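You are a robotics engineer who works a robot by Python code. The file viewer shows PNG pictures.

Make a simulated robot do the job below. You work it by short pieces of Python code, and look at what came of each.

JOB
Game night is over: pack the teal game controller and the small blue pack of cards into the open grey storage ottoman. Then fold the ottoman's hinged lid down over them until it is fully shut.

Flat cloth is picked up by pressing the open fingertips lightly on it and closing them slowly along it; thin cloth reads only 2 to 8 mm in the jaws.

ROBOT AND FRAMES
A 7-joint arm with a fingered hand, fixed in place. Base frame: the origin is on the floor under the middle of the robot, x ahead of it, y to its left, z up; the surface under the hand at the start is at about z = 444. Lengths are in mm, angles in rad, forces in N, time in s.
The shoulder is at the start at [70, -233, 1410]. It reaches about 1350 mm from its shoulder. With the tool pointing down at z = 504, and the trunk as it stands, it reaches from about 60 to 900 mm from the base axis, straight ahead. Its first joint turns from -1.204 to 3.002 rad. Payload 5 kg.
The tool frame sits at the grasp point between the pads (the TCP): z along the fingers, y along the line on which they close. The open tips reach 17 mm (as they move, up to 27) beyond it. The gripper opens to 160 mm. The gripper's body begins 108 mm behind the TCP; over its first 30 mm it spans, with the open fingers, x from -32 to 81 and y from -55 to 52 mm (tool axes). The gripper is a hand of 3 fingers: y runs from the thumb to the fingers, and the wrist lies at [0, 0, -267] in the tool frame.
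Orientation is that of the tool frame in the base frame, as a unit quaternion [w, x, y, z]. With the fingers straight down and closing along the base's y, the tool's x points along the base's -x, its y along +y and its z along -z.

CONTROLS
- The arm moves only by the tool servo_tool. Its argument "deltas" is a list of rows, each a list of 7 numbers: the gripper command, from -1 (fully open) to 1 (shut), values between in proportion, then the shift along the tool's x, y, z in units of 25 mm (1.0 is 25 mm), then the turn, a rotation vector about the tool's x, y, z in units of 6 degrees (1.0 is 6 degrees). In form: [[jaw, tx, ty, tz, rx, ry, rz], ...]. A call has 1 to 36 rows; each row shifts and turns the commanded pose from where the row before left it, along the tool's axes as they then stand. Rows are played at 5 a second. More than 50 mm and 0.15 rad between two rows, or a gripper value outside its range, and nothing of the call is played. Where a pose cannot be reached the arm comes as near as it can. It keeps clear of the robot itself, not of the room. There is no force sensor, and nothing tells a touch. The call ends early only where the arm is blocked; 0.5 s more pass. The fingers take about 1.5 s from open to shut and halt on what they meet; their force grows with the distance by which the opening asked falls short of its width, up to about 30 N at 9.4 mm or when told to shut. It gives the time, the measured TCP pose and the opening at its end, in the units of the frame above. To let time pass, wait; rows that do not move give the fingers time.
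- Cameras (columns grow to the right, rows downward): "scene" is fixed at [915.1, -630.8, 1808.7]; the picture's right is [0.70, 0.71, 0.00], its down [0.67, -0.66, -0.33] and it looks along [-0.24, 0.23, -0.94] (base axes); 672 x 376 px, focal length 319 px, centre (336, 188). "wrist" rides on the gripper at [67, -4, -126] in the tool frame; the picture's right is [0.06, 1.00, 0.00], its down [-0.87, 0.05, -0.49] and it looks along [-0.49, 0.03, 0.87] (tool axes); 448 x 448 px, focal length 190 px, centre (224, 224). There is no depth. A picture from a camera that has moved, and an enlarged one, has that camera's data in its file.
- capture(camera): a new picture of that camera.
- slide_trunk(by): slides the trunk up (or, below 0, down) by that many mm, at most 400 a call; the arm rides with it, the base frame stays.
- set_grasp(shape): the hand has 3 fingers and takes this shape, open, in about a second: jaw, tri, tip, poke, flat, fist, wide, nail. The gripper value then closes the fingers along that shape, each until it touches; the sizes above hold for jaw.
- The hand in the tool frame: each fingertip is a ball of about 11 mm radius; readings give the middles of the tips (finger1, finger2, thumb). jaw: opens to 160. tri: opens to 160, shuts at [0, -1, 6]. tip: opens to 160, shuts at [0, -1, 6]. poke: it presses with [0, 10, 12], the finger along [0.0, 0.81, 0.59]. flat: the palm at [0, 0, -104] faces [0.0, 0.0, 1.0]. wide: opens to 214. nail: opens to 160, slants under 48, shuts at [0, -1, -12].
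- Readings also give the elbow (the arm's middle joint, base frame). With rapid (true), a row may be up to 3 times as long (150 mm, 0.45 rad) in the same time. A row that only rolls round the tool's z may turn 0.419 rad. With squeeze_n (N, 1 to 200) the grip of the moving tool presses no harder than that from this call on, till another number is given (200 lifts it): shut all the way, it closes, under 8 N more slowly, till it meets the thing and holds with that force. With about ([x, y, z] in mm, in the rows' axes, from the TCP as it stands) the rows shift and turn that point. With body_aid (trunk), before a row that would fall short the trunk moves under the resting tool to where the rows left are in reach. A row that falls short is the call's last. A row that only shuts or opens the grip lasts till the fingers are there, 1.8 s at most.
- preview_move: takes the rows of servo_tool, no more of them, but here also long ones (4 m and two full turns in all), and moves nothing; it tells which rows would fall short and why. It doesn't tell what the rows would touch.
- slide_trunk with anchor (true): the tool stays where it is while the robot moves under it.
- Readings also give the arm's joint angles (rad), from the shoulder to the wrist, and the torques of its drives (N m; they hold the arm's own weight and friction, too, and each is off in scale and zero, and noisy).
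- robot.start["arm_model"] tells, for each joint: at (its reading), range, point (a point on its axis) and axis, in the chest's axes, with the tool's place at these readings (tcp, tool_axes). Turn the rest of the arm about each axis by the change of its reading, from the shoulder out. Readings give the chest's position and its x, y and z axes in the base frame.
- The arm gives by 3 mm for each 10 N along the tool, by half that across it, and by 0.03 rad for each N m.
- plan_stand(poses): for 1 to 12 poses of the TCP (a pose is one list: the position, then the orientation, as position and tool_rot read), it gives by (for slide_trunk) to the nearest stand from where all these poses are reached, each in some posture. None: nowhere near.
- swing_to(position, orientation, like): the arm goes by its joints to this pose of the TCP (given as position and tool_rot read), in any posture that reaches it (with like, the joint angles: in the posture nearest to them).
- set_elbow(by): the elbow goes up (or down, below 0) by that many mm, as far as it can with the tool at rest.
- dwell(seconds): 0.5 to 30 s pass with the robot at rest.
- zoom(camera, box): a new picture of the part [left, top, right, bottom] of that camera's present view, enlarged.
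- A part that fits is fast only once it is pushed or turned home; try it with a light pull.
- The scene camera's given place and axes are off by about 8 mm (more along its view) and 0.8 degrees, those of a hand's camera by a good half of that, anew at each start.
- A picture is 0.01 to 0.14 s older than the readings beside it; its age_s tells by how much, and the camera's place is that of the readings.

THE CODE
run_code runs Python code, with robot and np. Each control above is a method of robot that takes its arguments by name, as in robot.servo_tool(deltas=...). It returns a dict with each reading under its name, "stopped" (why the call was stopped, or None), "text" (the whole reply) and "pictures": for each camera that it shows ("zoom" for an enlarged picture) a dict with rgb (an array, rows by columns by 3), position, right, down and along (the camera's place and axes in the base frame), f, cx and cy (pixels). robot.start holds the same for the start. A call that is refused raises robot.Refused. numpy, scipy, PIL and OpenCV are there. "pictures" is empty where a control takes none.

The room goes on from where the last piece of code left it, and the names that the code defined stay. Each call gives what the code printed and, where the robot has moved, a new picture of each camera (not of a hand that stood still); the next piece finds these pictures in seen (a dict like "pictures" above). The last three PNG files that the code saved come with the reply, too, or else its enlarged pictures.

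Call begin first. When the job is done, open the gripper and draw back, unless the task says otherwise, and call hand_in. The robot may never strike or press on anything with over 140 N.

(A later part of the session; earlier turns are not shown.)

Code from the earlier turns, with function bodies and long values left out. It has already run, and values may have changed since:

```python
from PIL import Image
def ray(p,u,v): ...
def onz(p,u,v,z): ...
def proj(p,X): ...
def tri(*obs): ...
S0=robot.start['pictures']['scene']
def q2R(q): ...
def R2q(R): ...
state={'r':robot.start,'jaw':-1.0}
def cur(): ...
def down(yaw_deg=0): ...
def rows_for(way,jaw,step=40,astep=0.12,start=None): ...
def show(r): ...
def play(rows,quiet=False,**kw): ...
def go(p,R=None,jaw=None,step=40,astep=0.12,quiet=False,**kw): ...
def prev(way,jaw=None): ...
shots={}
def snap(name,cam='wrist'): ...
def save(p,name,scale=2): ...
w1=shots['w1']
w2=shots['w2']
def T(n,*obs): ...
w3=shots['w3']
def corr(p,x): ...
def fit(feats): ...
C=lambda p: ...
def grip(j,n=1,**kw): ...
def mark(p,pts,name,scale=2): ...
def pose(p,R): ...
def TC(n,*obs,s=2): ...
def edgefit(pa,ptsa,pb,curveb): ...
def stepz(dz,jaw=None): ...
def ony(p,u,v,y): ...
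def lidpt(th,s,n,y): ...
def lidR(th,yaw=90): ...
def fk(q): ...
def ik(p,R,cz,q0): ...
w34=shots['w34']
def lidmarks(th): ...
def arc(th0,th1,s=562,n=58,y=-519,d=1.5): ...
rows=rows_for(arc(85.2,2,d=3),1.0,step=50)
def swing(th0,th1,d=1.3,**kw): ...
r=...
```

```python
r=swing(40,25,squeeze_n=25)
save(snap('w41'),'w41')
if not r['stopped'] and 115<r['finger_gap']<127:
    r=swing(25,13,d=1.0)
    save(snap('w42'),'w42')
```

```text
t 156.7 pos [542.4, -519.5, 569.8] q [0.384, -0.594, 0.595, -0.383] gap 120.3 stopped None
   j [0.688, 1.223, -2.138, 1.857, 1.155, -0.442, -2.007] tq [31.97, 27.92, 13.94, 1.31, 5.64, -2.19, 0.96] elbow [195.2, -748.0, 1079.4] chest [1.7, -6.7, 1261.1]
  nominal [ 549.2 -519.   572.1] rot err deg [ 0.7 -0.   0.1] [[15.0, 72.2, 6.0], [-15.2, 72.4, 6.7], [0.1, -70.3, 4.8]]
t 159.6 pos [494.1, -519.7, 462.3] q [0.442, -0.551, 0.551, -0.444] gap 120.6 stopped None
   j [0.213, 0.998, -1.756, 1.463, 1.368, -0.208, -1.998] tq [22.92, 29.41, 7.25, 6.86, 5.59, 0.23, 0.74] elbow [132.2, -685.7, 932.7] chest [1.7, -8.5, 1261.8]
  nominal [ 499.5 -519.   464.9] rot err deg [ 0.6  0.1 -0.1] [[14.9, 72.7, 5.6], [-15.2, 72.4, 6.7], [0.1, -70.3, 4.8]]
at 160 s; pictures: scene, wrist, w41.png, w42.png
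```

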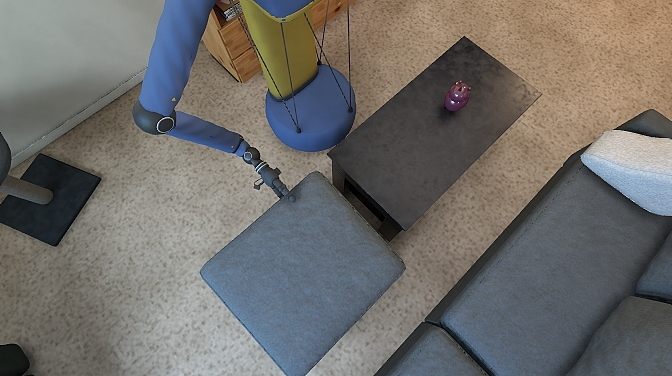

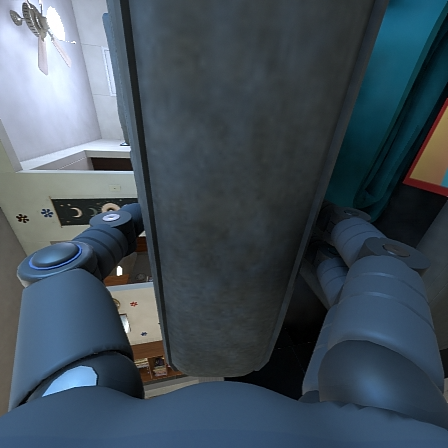

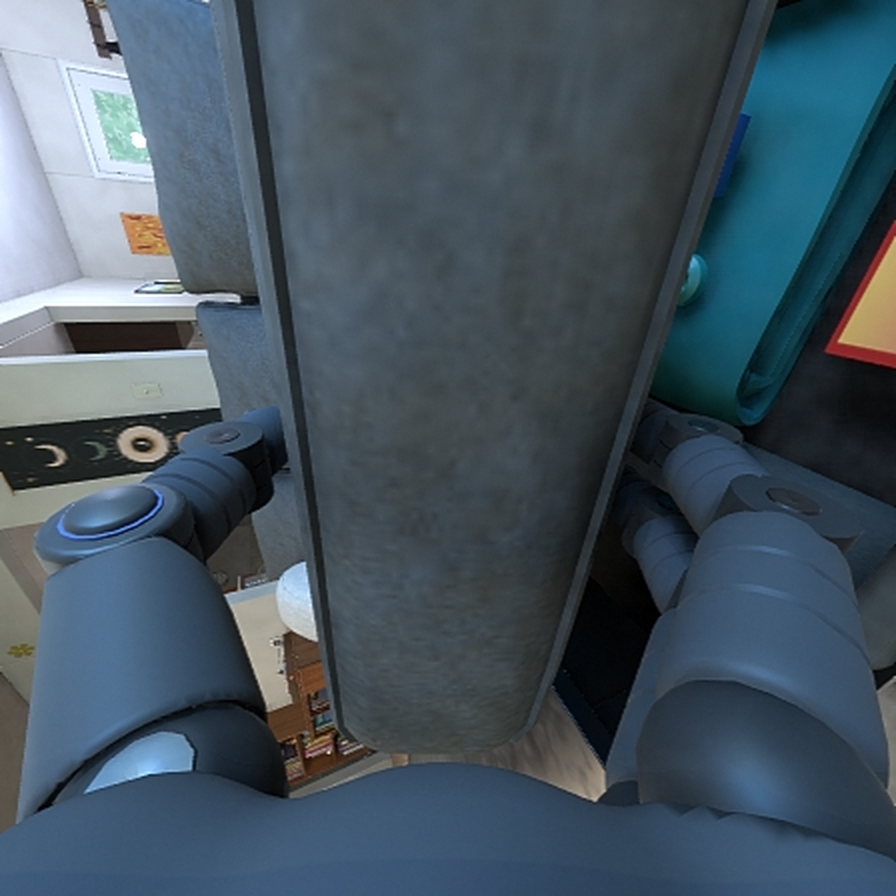

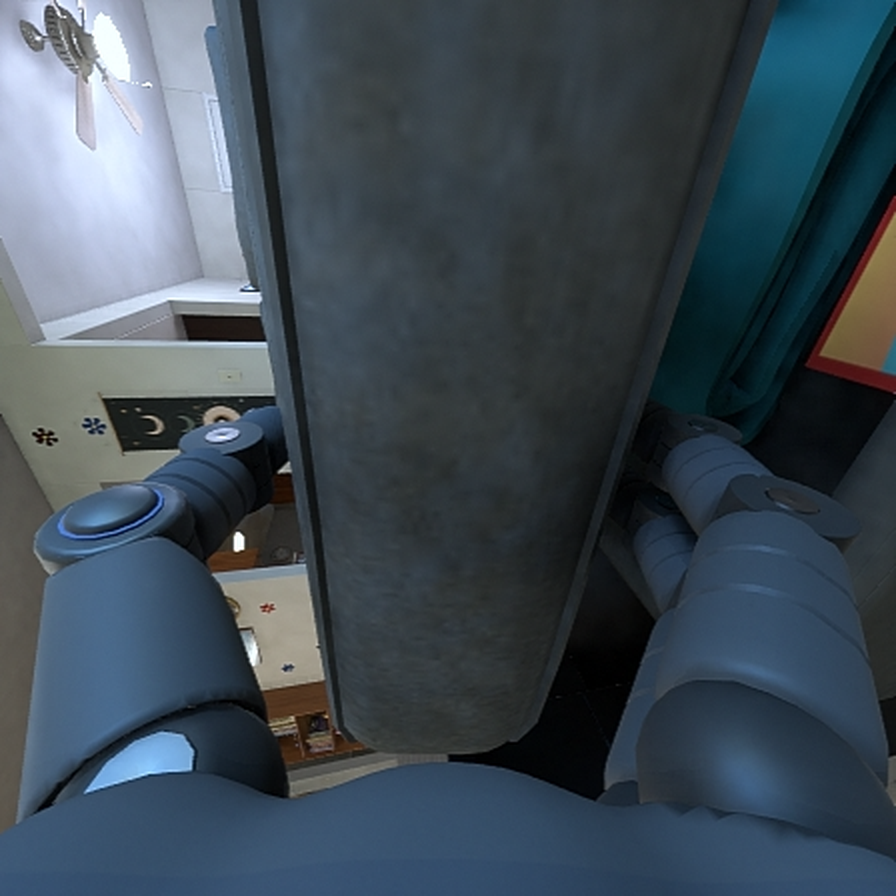

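```python
r=grip(-0.7,squeeze_n=200)
r=robot.dwell(seconds=1.5);state['r']=r;show(r);print(r['fingertips'])
save(snap('w43'),'w43')
```

```text
jaw -0.7 gap 144.1 tips [[14.8, 86.3, 5.2], [-14.7, 85.6, 5.8], [0.1, -80.5, 4.7]] pos [494.3, -519.3, 462.6]
t 162.4 pos [493.8, -519.3, 462.6] q [0.436, -0.555, 0.557, -0.437] gap 135.6 stopped None
   j [0.22, 1.012, -1.759, 1.485, 1.344, -0.222, -2.0] tq [24.03, 33.34, 9.35, 4.49, 7.04, 0.57, 0.61] elbow [135.2, -688.6, 940.0] chest [2.0, -8.5, 1261.7]
[[14.6, 78.1, 7.6], [-14.8, 78.1, 7.5], [0.2, -79.3, 5.1]]
at 162 s; pictures: scene, wrist, w43.png
```

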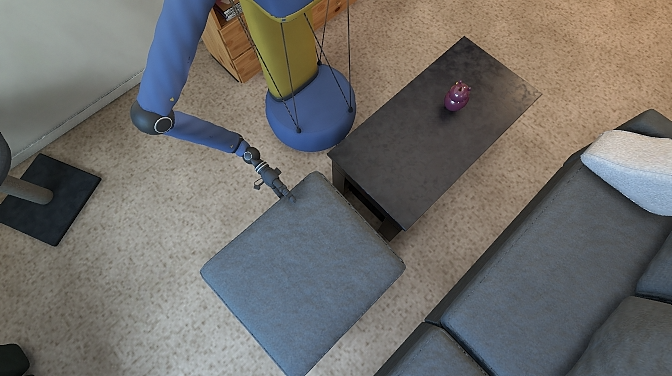

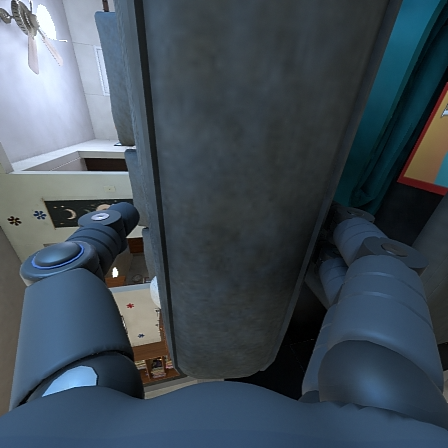

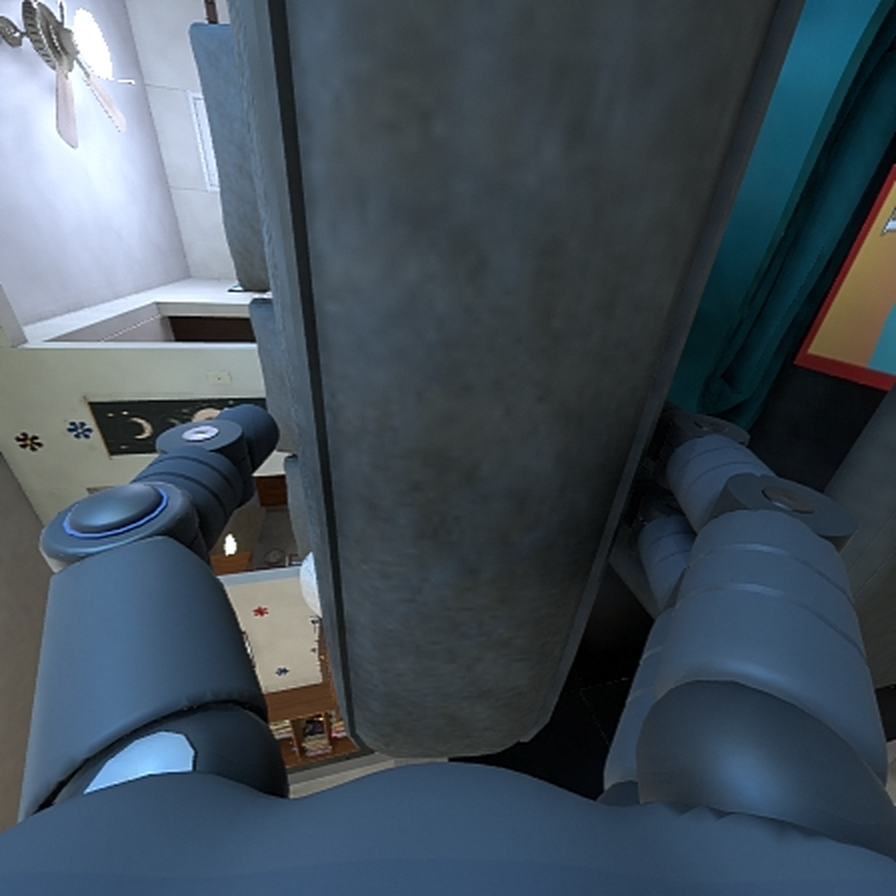

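```python
def plane_xz(p,u,v):
    o,d=ray(C(p),u/2,v/2); return o[[0,2]],d[[0,2]]/np.linalg.norm(d[[0,2]])
tiles=[]
for nm,(u0,v0) in {'w11':(440,715),'w12':(440,600),'w18':(440,640),'w30':(440,612),'w26':(440,710),'w31':(440,440)}.items():
    im=Image.fromarray(shots[nm]['rgb']).resize((896,896),Image.BICUBIC).crop((u0-20,v0-40,u0+20,v0+40)).resize((160,320),Image.NEAREST)
    a=np.array(im).astype(float);a=np.clip((a-20)*2.2,0,255).astype(np.uint8);tiles.append(a)
Image.fromarray(np.hstack(tiles)).save('c1.png')
save(shots['w31'],'w31')
mark(C(shots['w36']),[[x,-350,z] for x in (440,475) for z in (270,280,290)],'m1')
```

```text
at 162 s; pictures: c1.png, w31.png, m1.png
```

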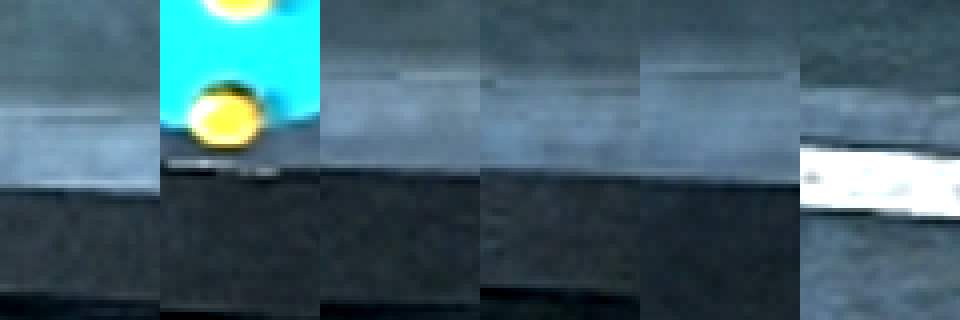

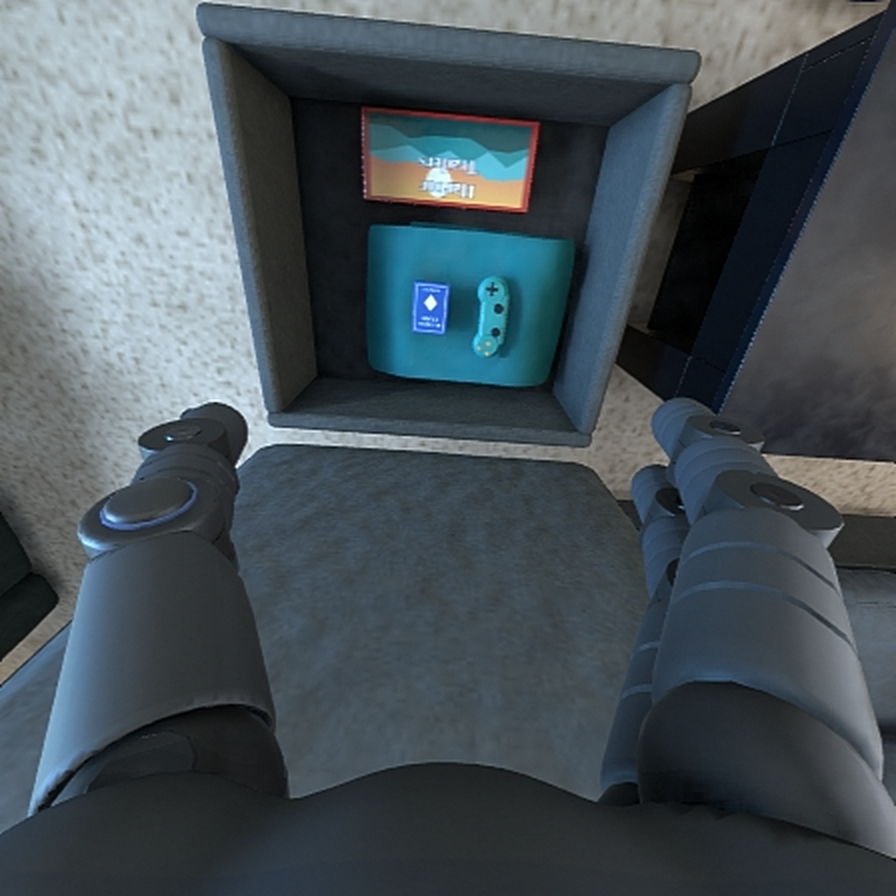

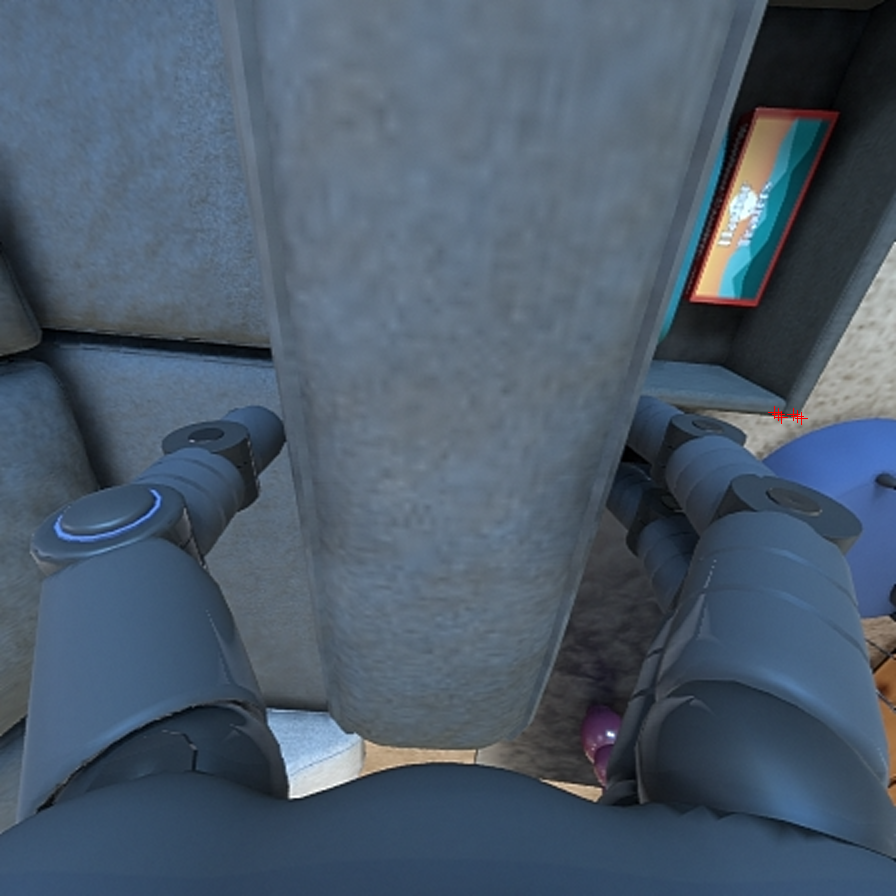

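```python
obs={'w11':(440,675+188/4),'w12':(440,560+170/4),'w18':(440,600+173/4),'w30':(440,572+175/4),'w26':(440,670+180/4),'w31':(440,400+150/4)}
L=[]
for nm,(u,v) in obs.items():
    o,d=plane_xz(shots[nm],u,v); L.append((o,d))
    print(nm,'slope deg',round(np.degrees(np.arctan2(-d[1],d[0])),1),'z at x=1010:',round(o[1]+(1010-o[0])*d[1]/d[0],1))
for rad in (8,12,16):
    A=np.array([[-d[1],d[0]] for o,d in L]);b=np.array([np.array([-d[1],d[0]])@o-rad for o,d in L])
    c=np.linalg.lstsq(A,b,rcond=None)[0];print('back wall: radius',rad,'centre',c.round(1),'top',round(c[1]+rad,1),'outer',round(c[0]+rad,1),(A@c-b).round(1))
# front wall outer silhouette
for nm,p,u,v in [('w31',shots['w31'],450,24),('w2',w2,440,180),('w1',w1,300,126),('w36',shots['w36'],850,312),('w34',w34,840,262),('w3',w3,170,51)]:
    print(nm,[onz(C(p),u/2,v/2,z).round(0) for z in (270,285)])
```

```text
w11 slope deg 25.3 z at x=1010: 285.8
w12 slope deg 39.2 z at x=1010: 287.1
w18 slope deg 34.1 z at x=1010: 286.7
w30 slope deg 37.0 z at x=1010: 289.0
w26 slope deg 26.7 z at x=1010: 285.3
w31 slope deg 62.5 z at x=1010: 291.3
back wall: radius 8 centre [1008.5  278. ] top 286.0 outer 1016.5 [ 0.3  0.  -0.  -1.6  0.9  0.5]
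back wall: radius 12 centre [1005.6  275.1] top 287.1 outer 1017.6 [ 0.4 -0.1 -0.1 -1.7  0.9  0.6]
back wall: radius 16 centre [1002.7  272.1] top 288.1 outer 1018.7 [ 0.5 -0.2 -0.1 -1.8  1.   0.7]
w31 [array([ 436., -670.,  270.]), array([ 441., -670.,  285.])]
w2 [array([ 436., -663.,  270.]), array([ 437., -663.,  285.])]
w1 [array([ 438., -663.,  270.]), array([ 440., -659.,  285.])]
w36 [array([ 438., -531.,  270.]), array([ 451., -532.,  285.])]
w34 [array([ 440., -599.,  270.]), array([ 450., -599.,  285.])]
w3 [array([ 438., -556.,  270.]), array([ 442., -547.,  285.])]
at 162 s; pictures: none, as the robot has not moved
```

```python
def tips(r=None):
    r=r or state['r'];P=np.array(r['position']);R=q2R(r['tool_rot'])
    return [(P+R.apply(t)).round(1) for t in r['fingertips']]
print(tips())
prev([([472,-519,390],lidR(10)),([445,-519,379],lidR(10)),([430,-519,370],lidR(10)),([360,-519,370],lidR(10))])
r=play(rows_for([([482,-519,425],lidR(12)),([474,-519,392],lidR(10))],state['jaw'],step=7))
print(tips(),r['fingertips'])
save(snap('w44'),'w44')
```

```text
[array([ 482.6, -533.8,  384.9]), array([ 482.6, -504.4,  385. ]), array([ 517.6, -519.6,  538.4])]
every row is in reach
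fingertips at the last pose, as now bent (base frame): [[360.0, -535.0, 293.0], [360.0, -505.0, 293.0], [383.0, -519.0, 448.0]]
t 165.1 pos [478.7, -519.5, 392.5] q [0.46, -0.537, 0.538, -0.46] gap 138.0 stopped None
   j [-0.042, 0.84, -1.365, 1.208, 1.276, 0.03, -1.957] tq [11.01, 29.81, 6.18, 3.96, 6.95, 0.14, 0.55] elbow [64.1, -624.9, 857.6] chest [2.0, -8.2, 1261.5]
[array([ 473.1, -534.6,  313.1]), array([ 474.1, -504.6,  314.2]), array([ 495.5, -519.6,  470.7])] [[15.2, 79.3, 6.7], [-14.8, 78.1, 7.5], [0.0, -79.9, 4.5]]
at 165 s; pictures: scene, wrist, w44.png
```

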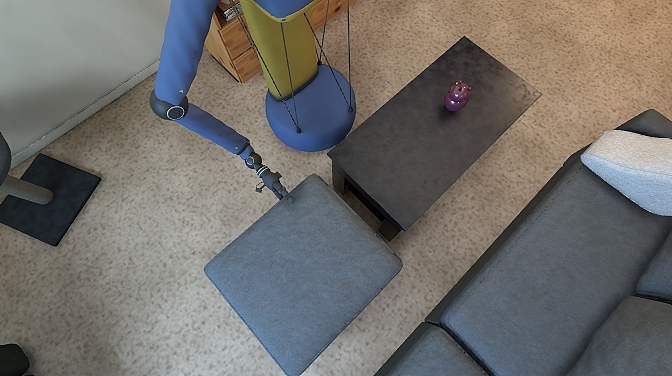

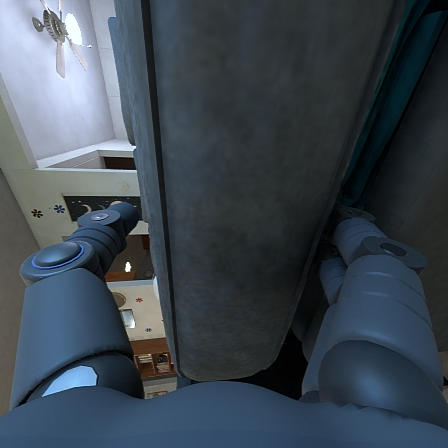

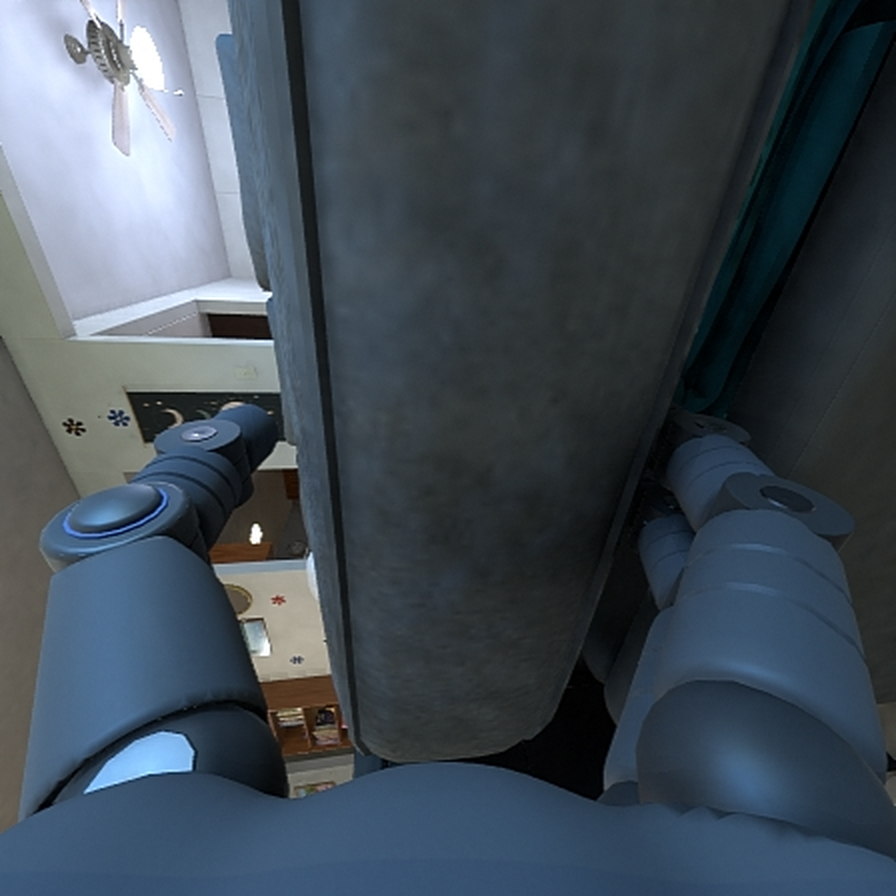

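```python
def rel(dx,dz,n=1,dy=0):
    P,R=cur()
    t=R.inv().apply([dx/n,dy/n,dz/n])/25
    r=play([[state['jaw'],*map(float,t),0,0,0]]*n,quiet=True)
    tp=tips(r)
    print('tcp',r['position'],'tip',((tp[0]+tp[1])/2)[[0,2]],'gap',r['finger_gap'],'tq',r['joint torques'],'y',[t[1] for t in r['fingertips']],r['stopped']);return r
r=rel(-8,-3,2)
r=rel(-8,-3,2)
r=rel(-5,-3,2)
p=snap('w45');
def bright(p,name,g=0.6,scale=2):
    a=(255*(p['rgb']/255.)**g).astype(np.uint8);Image.fromarray(a).resize((a.shape[1]*scale,a.shape[0]*scale),Image.LANCZOS).save(name+'.png')
bright(p,'w45')
```

```text
tcp [472.4, -519.1, 390.7] tip [465.55 311.9 ] gap 136.2 tq [9.85, 29.92, 5.22, 5.65, 6.66, 0.22, 0.63] y [79.1, 78.7, -79.9] None
tcp [464.9, -520.1, 388.1] tip [458.35 309.25] gap 136.6 tq [8.99, 28.62, 4.51, 5.86, 6.67, 0.35, 0.53] y [79.1, 78.7, -79.9] None
tcp [458.1, -519.4, 383.5] tip [452.  304.1] gap 138.0 tq [9.4, 28.47, 4.68, 6.77, 6.28, 0.47, 0.82] y [79.6, 79.2, -79.9] None
at 168 s; pictures: scene, wrist, w45.png
```

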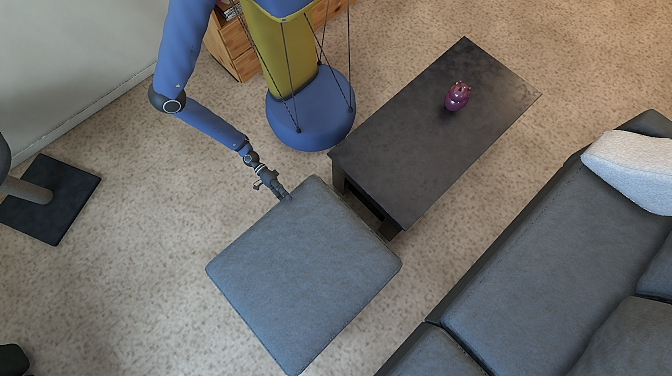

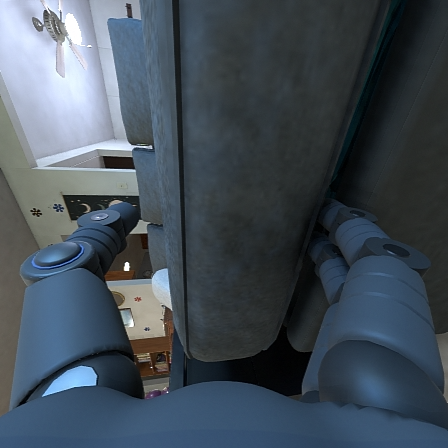

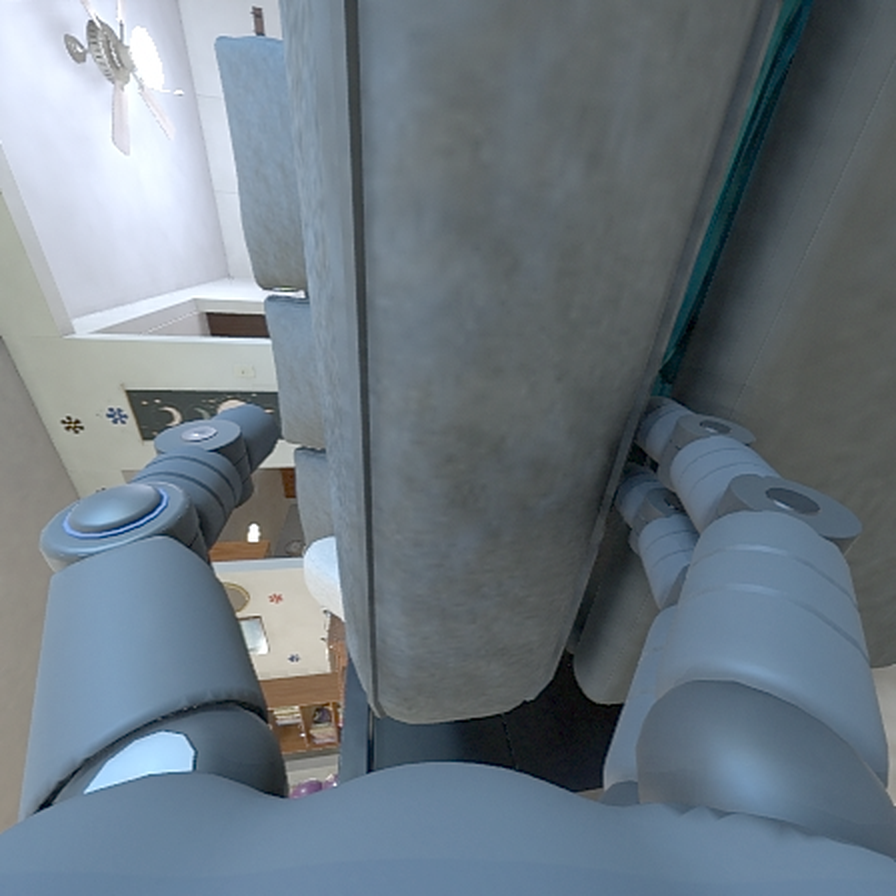

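```python
r=rel(-4,-3,2)
r=rel(-4,-2,2)
r=rel(-3,-2,2)
p=snap('w46');bright(p,'w46')
```

```text
tcp [452.2, -520.2, 382.1] tip [446.45 304.55] gap 135.8 tq [9.01, 27.32, 3.77, 5.92, 5.09, -0.09, 0.56] y [77.9, 77.1, -79.9] None
tcp [450.6, -521.1, 379.3] tip [443.75 300.95] gap 135.5 tq [7.71, 24.95, 3.97, 4.01, 2.68, -0.74, 0.63] y [79.0, 77.8, -79.1] None
tcp [447.0, -520.4, 377.8] tip [440.95 299.8 ] gap 134.5 tq [6.21, 23.05, 2.92, 4.23, 2.35, -0.96, 0.8] y [78.1, 77.8, -79.1] None
at 171 s; pictures: scene, wrist, w46.png
```

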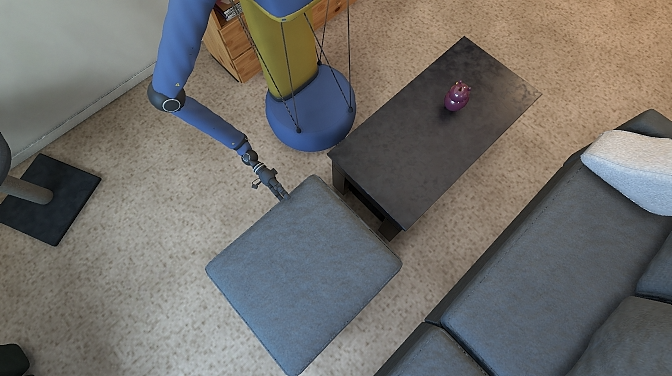

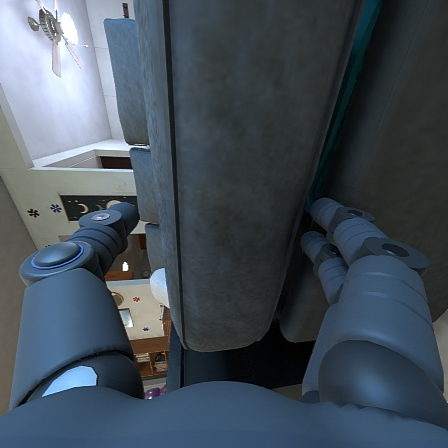

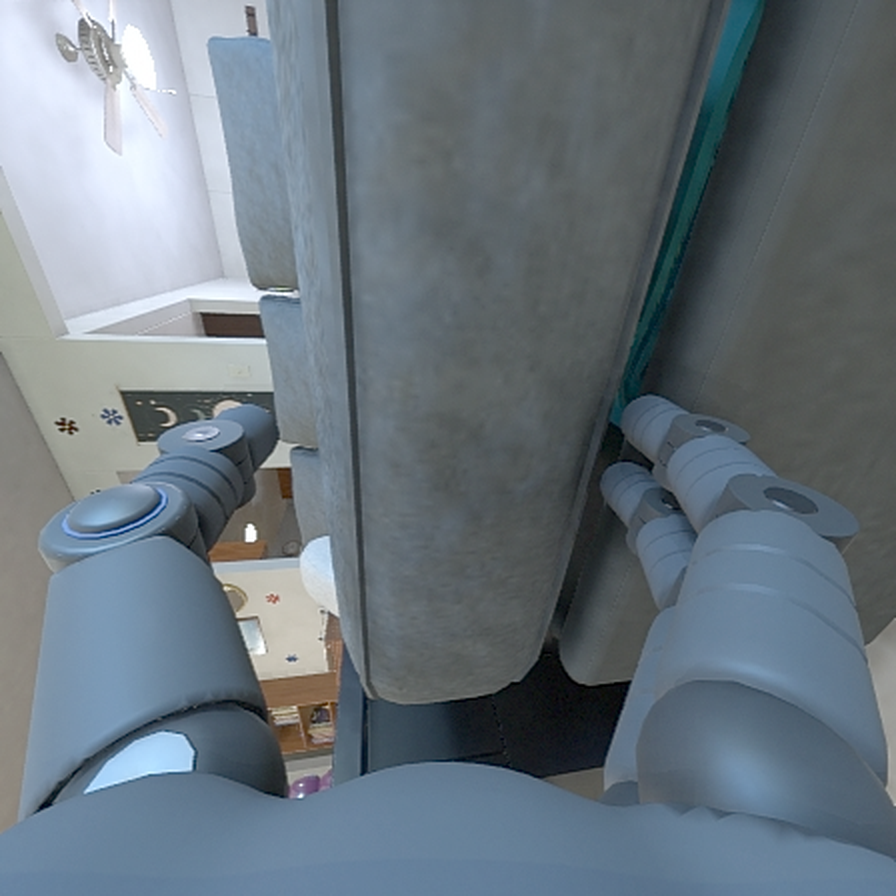

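```python
w46=shots['w46']
r=rel(-6,1,2)
r=rel(-10,0,2)
p=snap('w47');bright(p,'w47')
r=rel(-60,0,4)
p=snap('w48');bright(p,'w48')
```

```text
tcp [440.4, -520.3, 379.7] tip [433.8 300.1] gap 136.5 tq [6.55, 25.79, 3.71, 3.32, 2.82, -0.91, 0.63] y [79.9, 79.3, -80.0] None
tcp [430.8, -520.1, 379.8] tip [424.2 300.2] gap 136.5 tq [6.54, 24.9, 4.24, 3.28, 2.95, -0.76, 0.73] y [79.9, 79.3, -80.0] None
tcp [369.8, -519.0, 380.7] tip [363.2 301.1] gap 136.5 tq [1.11, 22.64, 2.24, 4.06, 2.91, -0.69, 0.79] y [79.9, 79.3, -80.0] None
at 173 s; pictures: scene, wrist, w47.png, w48.png
```

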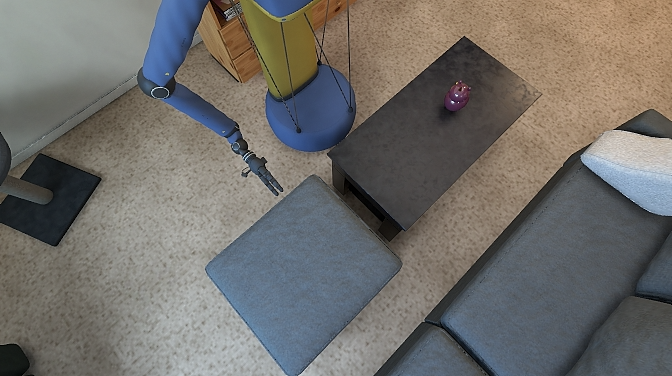

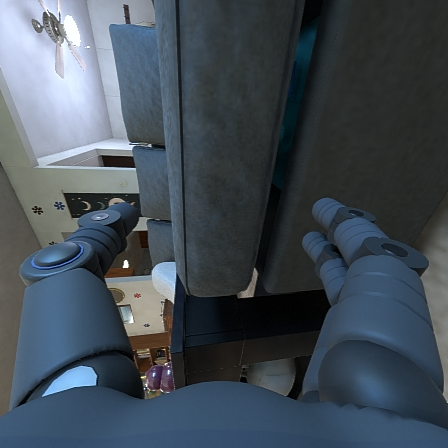

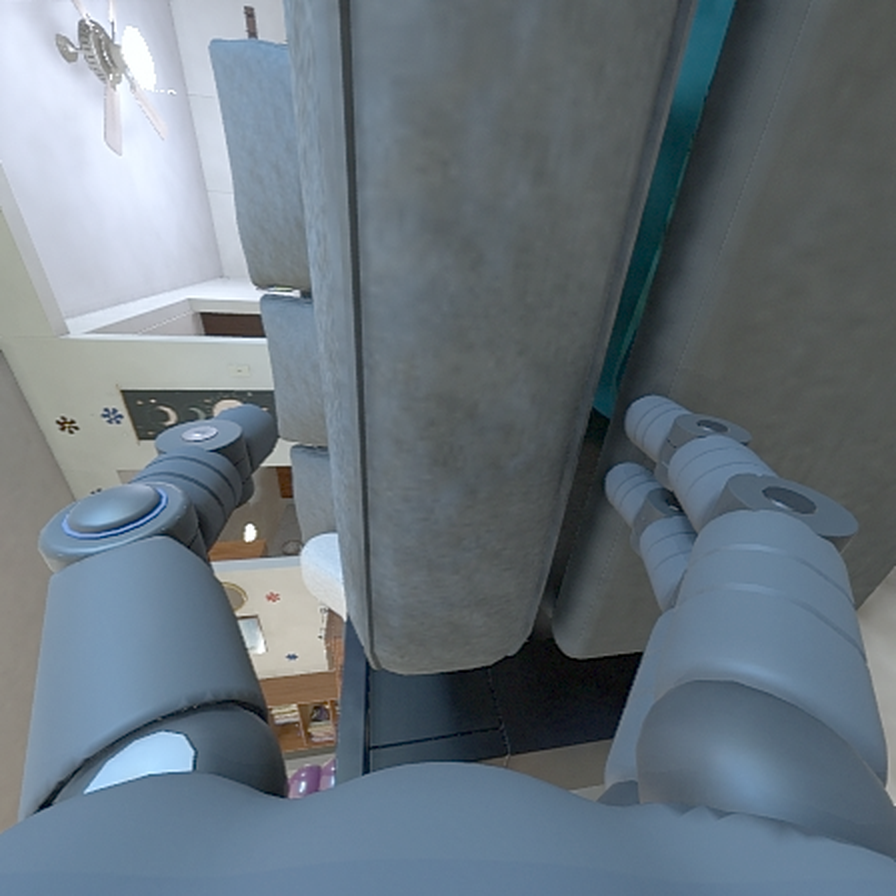

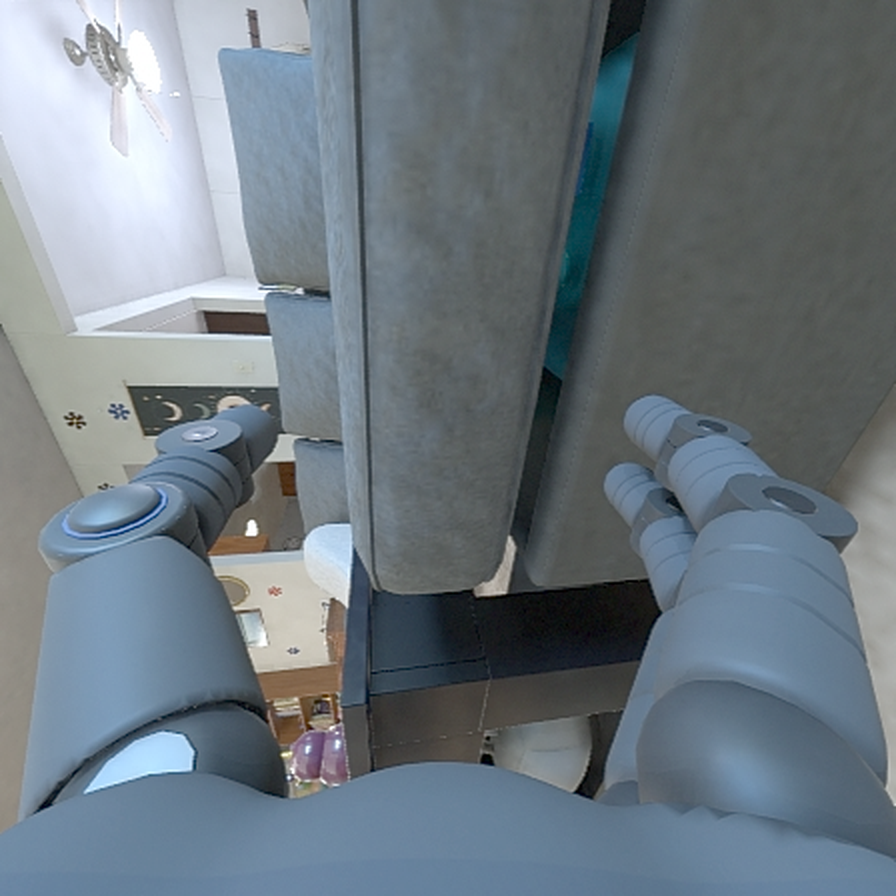

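```python
w47=shots['w47'];w48=shots['w48'];w45=shots['w45']
def line_xz(*obs):
    L=[plane_xz(*o) for o in obs]
    A=np.array([[-d[1],d[0]] for o,d in L]);b=np.array([np.array([-d[1],d[0]])@o for o,d in L])
    c=np.linalg.lstsq(A,b,rcond=None)[0];return c.round(1),(A@c-b).round(1)
def atx(p,u,v,x):
    o,d=ray(C(p),u/2,v/2); return (o+d*(x-o[0])/d[0]).round(1)
for nm,p,us in [('w45',w45,(361,657)),('w46',w46,(346,625)),('w47',w47,(359,597)),('w48',w48,(365,540))]:
    print(nm,[atx(p,u,300,444) for u in us])
print('bottom seam',line_xz((w46,625,300),(w47,597,300),(w48,540,300)))
print('rim',atx(w48,578,300,455),atx(w47,646,300,455))
z48=robot.zoom(camera='wrist',box=[170,190,330,350])['pictures']['zoom'];bright(z48,'z48')
zs=robot.zoom(camera='scene',box=[180,160,440,376])['pictures']['zoom'];bright(zs,'zs',0.7)
```

```text
w45 [array([ 444. , -577.5,  412. ]), array([ 444. , -581.3,  325.9])]
w46 [array([ 444. , -577.3,  412.1]), array([ 444. , -580.9,  324.4])]
w47 [array([ 444. , -574.4,  410.4]), array([ 444. , -577.8,  326.4])]
w48 [array([ 444. , -566.1,  411.3]), array([ 444. , -569.7,  323.8])]
bottom seam (array([448.9, 322.2]), array([ 0.8, -1.2,  0.4]))
rim [ 455.  -569.3  297.3] [ 455.  -577.4  299. ]
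at 173 s; pictures: z48.png, zs.png
```

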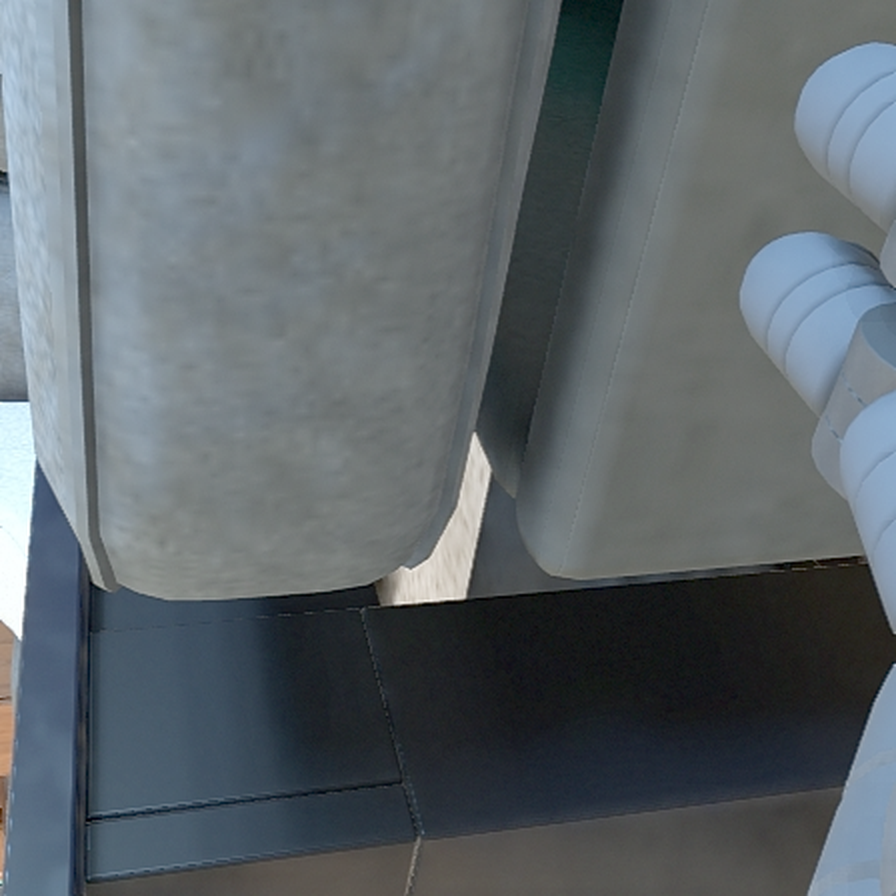

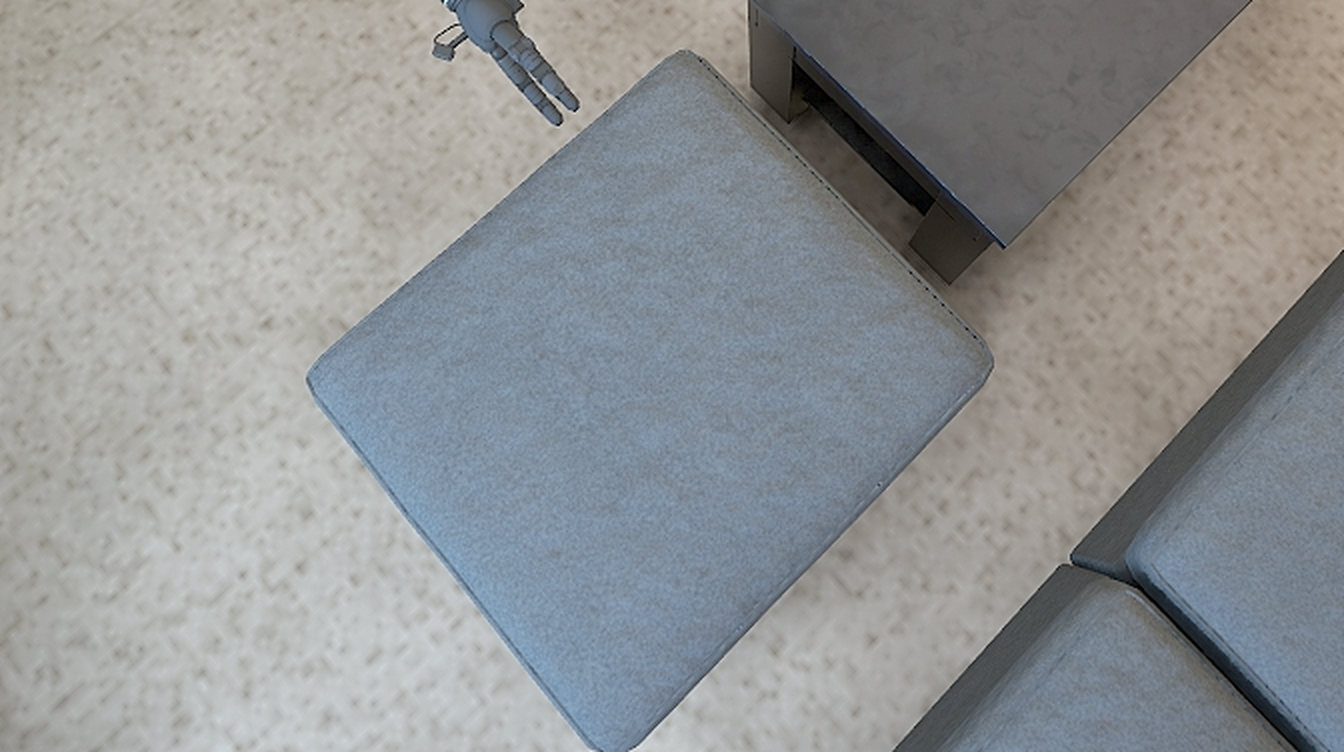

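```python
print('fan base corners',[onz(S0,u,v,20).round(0) for u,v in [(40,153),(101,179),(57,246)]],'pole foot',onz(S0,45,196,30).round(0))
print('armchair',onz(S0,25,350,400).round(0))
way=[([330,-700,380],lidR(10)),([340,-1030,380],lidR(10))]
prev(way)
print(robot.plan_stand(poses=[pose(*w) for w in way])['text'])
for cz in (1000,1100,1260):
    q=np.array(state['r']['joint angles'])
    for p,R in way:
        q,e=ik(np.array(p,float),R,cz,q);print(cz,q.round(2),round(e,1),[(fk(q)[2][i]+[5,-4,cz]).round(0) for i in (3,5)])
```

```text
fan base corners [array([ -974., -1339.,    20.]), array([ -559., -1160.,    20.]), array([ -377., -1547.,    20.])] pole foot [ -686. -1448.    30.]
armchair [  186. -1646.   400.]
would fall short: row 5 (row 5: the arm is stretched; short by 109.0 mm and 0.0 rad; the last pose is in reach with the trunk moved by -250.0 mm; with body_aid the robot looks for a place from which the rows are in reach)
fingertips at the last pose, as now bent (base frame): [[336.0, -1046.0, 300.0], [335.0, -1016.0, 300.0], [361.0, -1031.0, 457.0]]
by: -500.0
1000 [-0.64  1.34 -0.98  1.66  1.43  0.09 -1.87] 0.0 [array([ -10., -773.,  863.]), array([  67., -700.,  426.])]
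1000 [-0.59  1.11 -0.49  0.75  1.18  0.63 -1.23] 0.1 [array([ -50., -730.,  764.]), array([   77., -1030.,   426.])]
1100 [-0.6   1.13 -0.87  1.43  1.28  0.22 -1.84] 0.0 [array([ -61., -729.,  869.]), array([  67., -700.,  426.])]
1100 [-0.37  0.88 -0.17  0.5   0.72  1.09 -1.63] 0.1 [array([ -25., -663.,  750.]), array([   77., -1030.,   426.])]
1260 [-0.41  0.78 -0.79  0.91  1.16  0.5  -1.74] 0.0 [array([ -72., -609.,  867.]), array([  67., -700.,  426.])]
1260 [-0.08  0.77 -0.07  0.14  0.    1.24 -2.37] 54.3 [array([  75., -621.,  854.]), array([  83., -980.,  478.])]
at 173 s; pictures: scene, wrist
```

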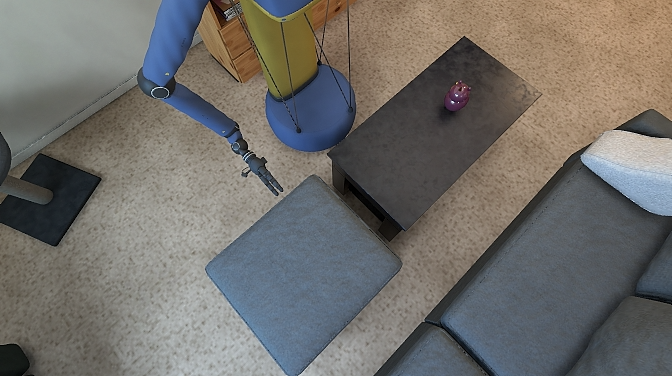

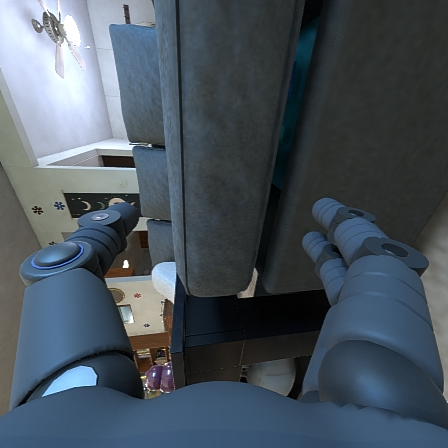

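```python
r=go([335,-700,385],lidR(12),step=30)
r=robot.slide_trunk(by=-270,anchor=True); state['r']=r; show(r)
way=[([335,-1060,370],lidR(14))]
pr=prev(way)
if 'every row' in pr['text']:
    r=play(rows_for(way,state['jaw'],step=30))
p=snap('w49');bright(p,'w49')
```

```text
t 175.3 pos [336.4, -701.1, 380.7] q [0.447, -0.548, 0.549, -0.445] gap 136.5 stopped None
   j [-0.356, 0.85, -0.974, 0.953, 1.223, 0.356, -1.71] tq [-0.98, 30.76, 3.43, -1.46, 2.96, -1.19, 0.7] elbow [-45.6, -634.6, 888.3] chest [0.2, -7.4, 1261.2]
t 179.7 pos [337.2, -700.1, 381.0] q [0.446, -0.548, 0.549, -0.446] gap 136.5 stopped None
   j [-0.628, 1.398, -1.019, 1.721, 1.428, 0.047, -1.883] tq [2.48, 32.57, 0.32, 2.47, 2.92, -0.83, 0.68] elbow [10.0, -778.9, 877.8] chest [0.6, -7.2, 992.0]
every row is in reach
fingertips at the last pose, as now bent (base frame): [[323.0, -1076.0, 292.0], [322.0, -1046.0, 292.0], [360.0, -1060.0, 446.0]]
t 182.9 pos [335.6, -1062.7, 369.3] q [-0.436, 0.56, -0.556, 0.433] gap 136.5 stopped None
   j [-0.513, 1.175, -0.709, 0.651, 1.253, 0.548, -1.1] tq [1.85, 41.57, 5.59, -11.17, 2.43, -1.93, 0.9] elbow [-23.1, -744.6, 766.6] chest [0.6, -7.3, 988.6]
at 183 s; pictures: scene, wrist, w49.png
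```

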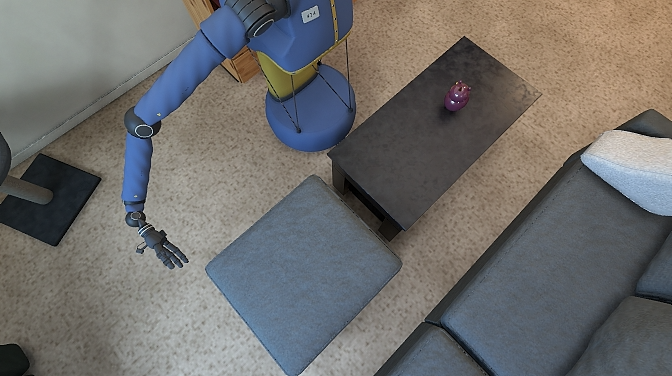

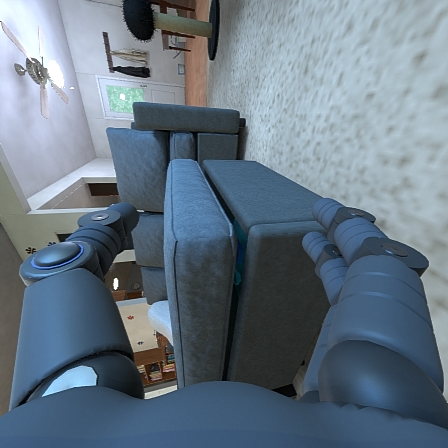

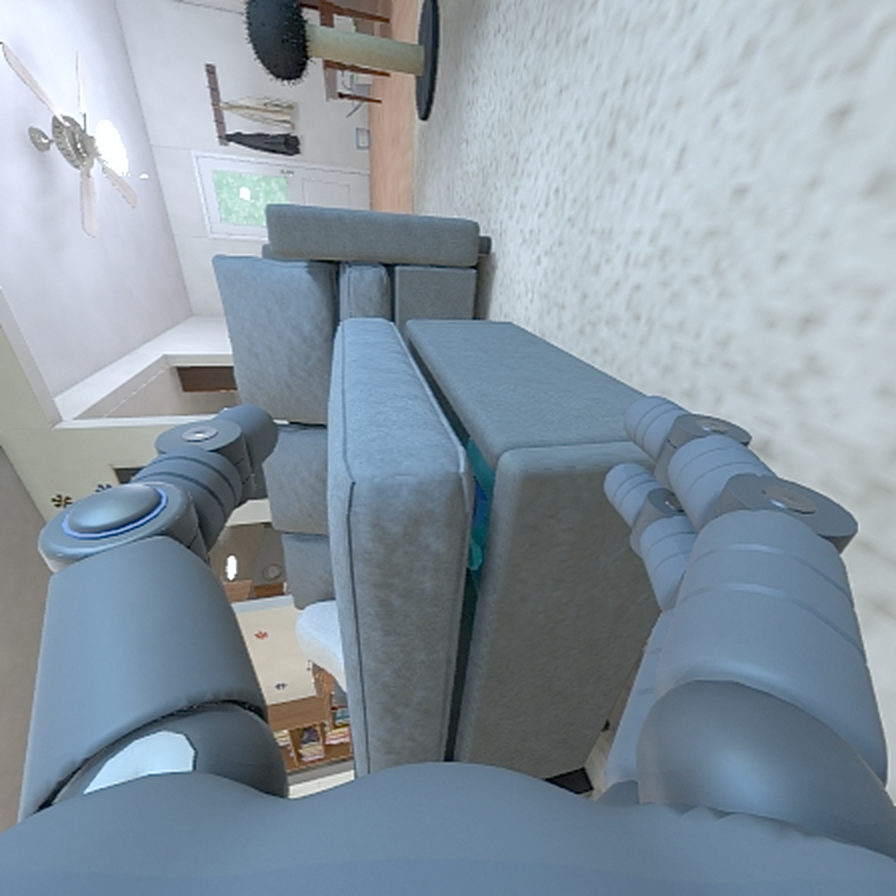

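```python
w49=shots['w49']
z49=robot.zoom(camera='wrist',box=[160,150,260,250])['pictures']['zoom'];bright(z49,'z49',0.7)
z50=robot.zoom(camera='wrist',box=[160,140,235,215])['pictures']['zoom'];bright(z50,'z50',0.7)
```

```text
at 183 s; pictures: z49.png, z50.png
```

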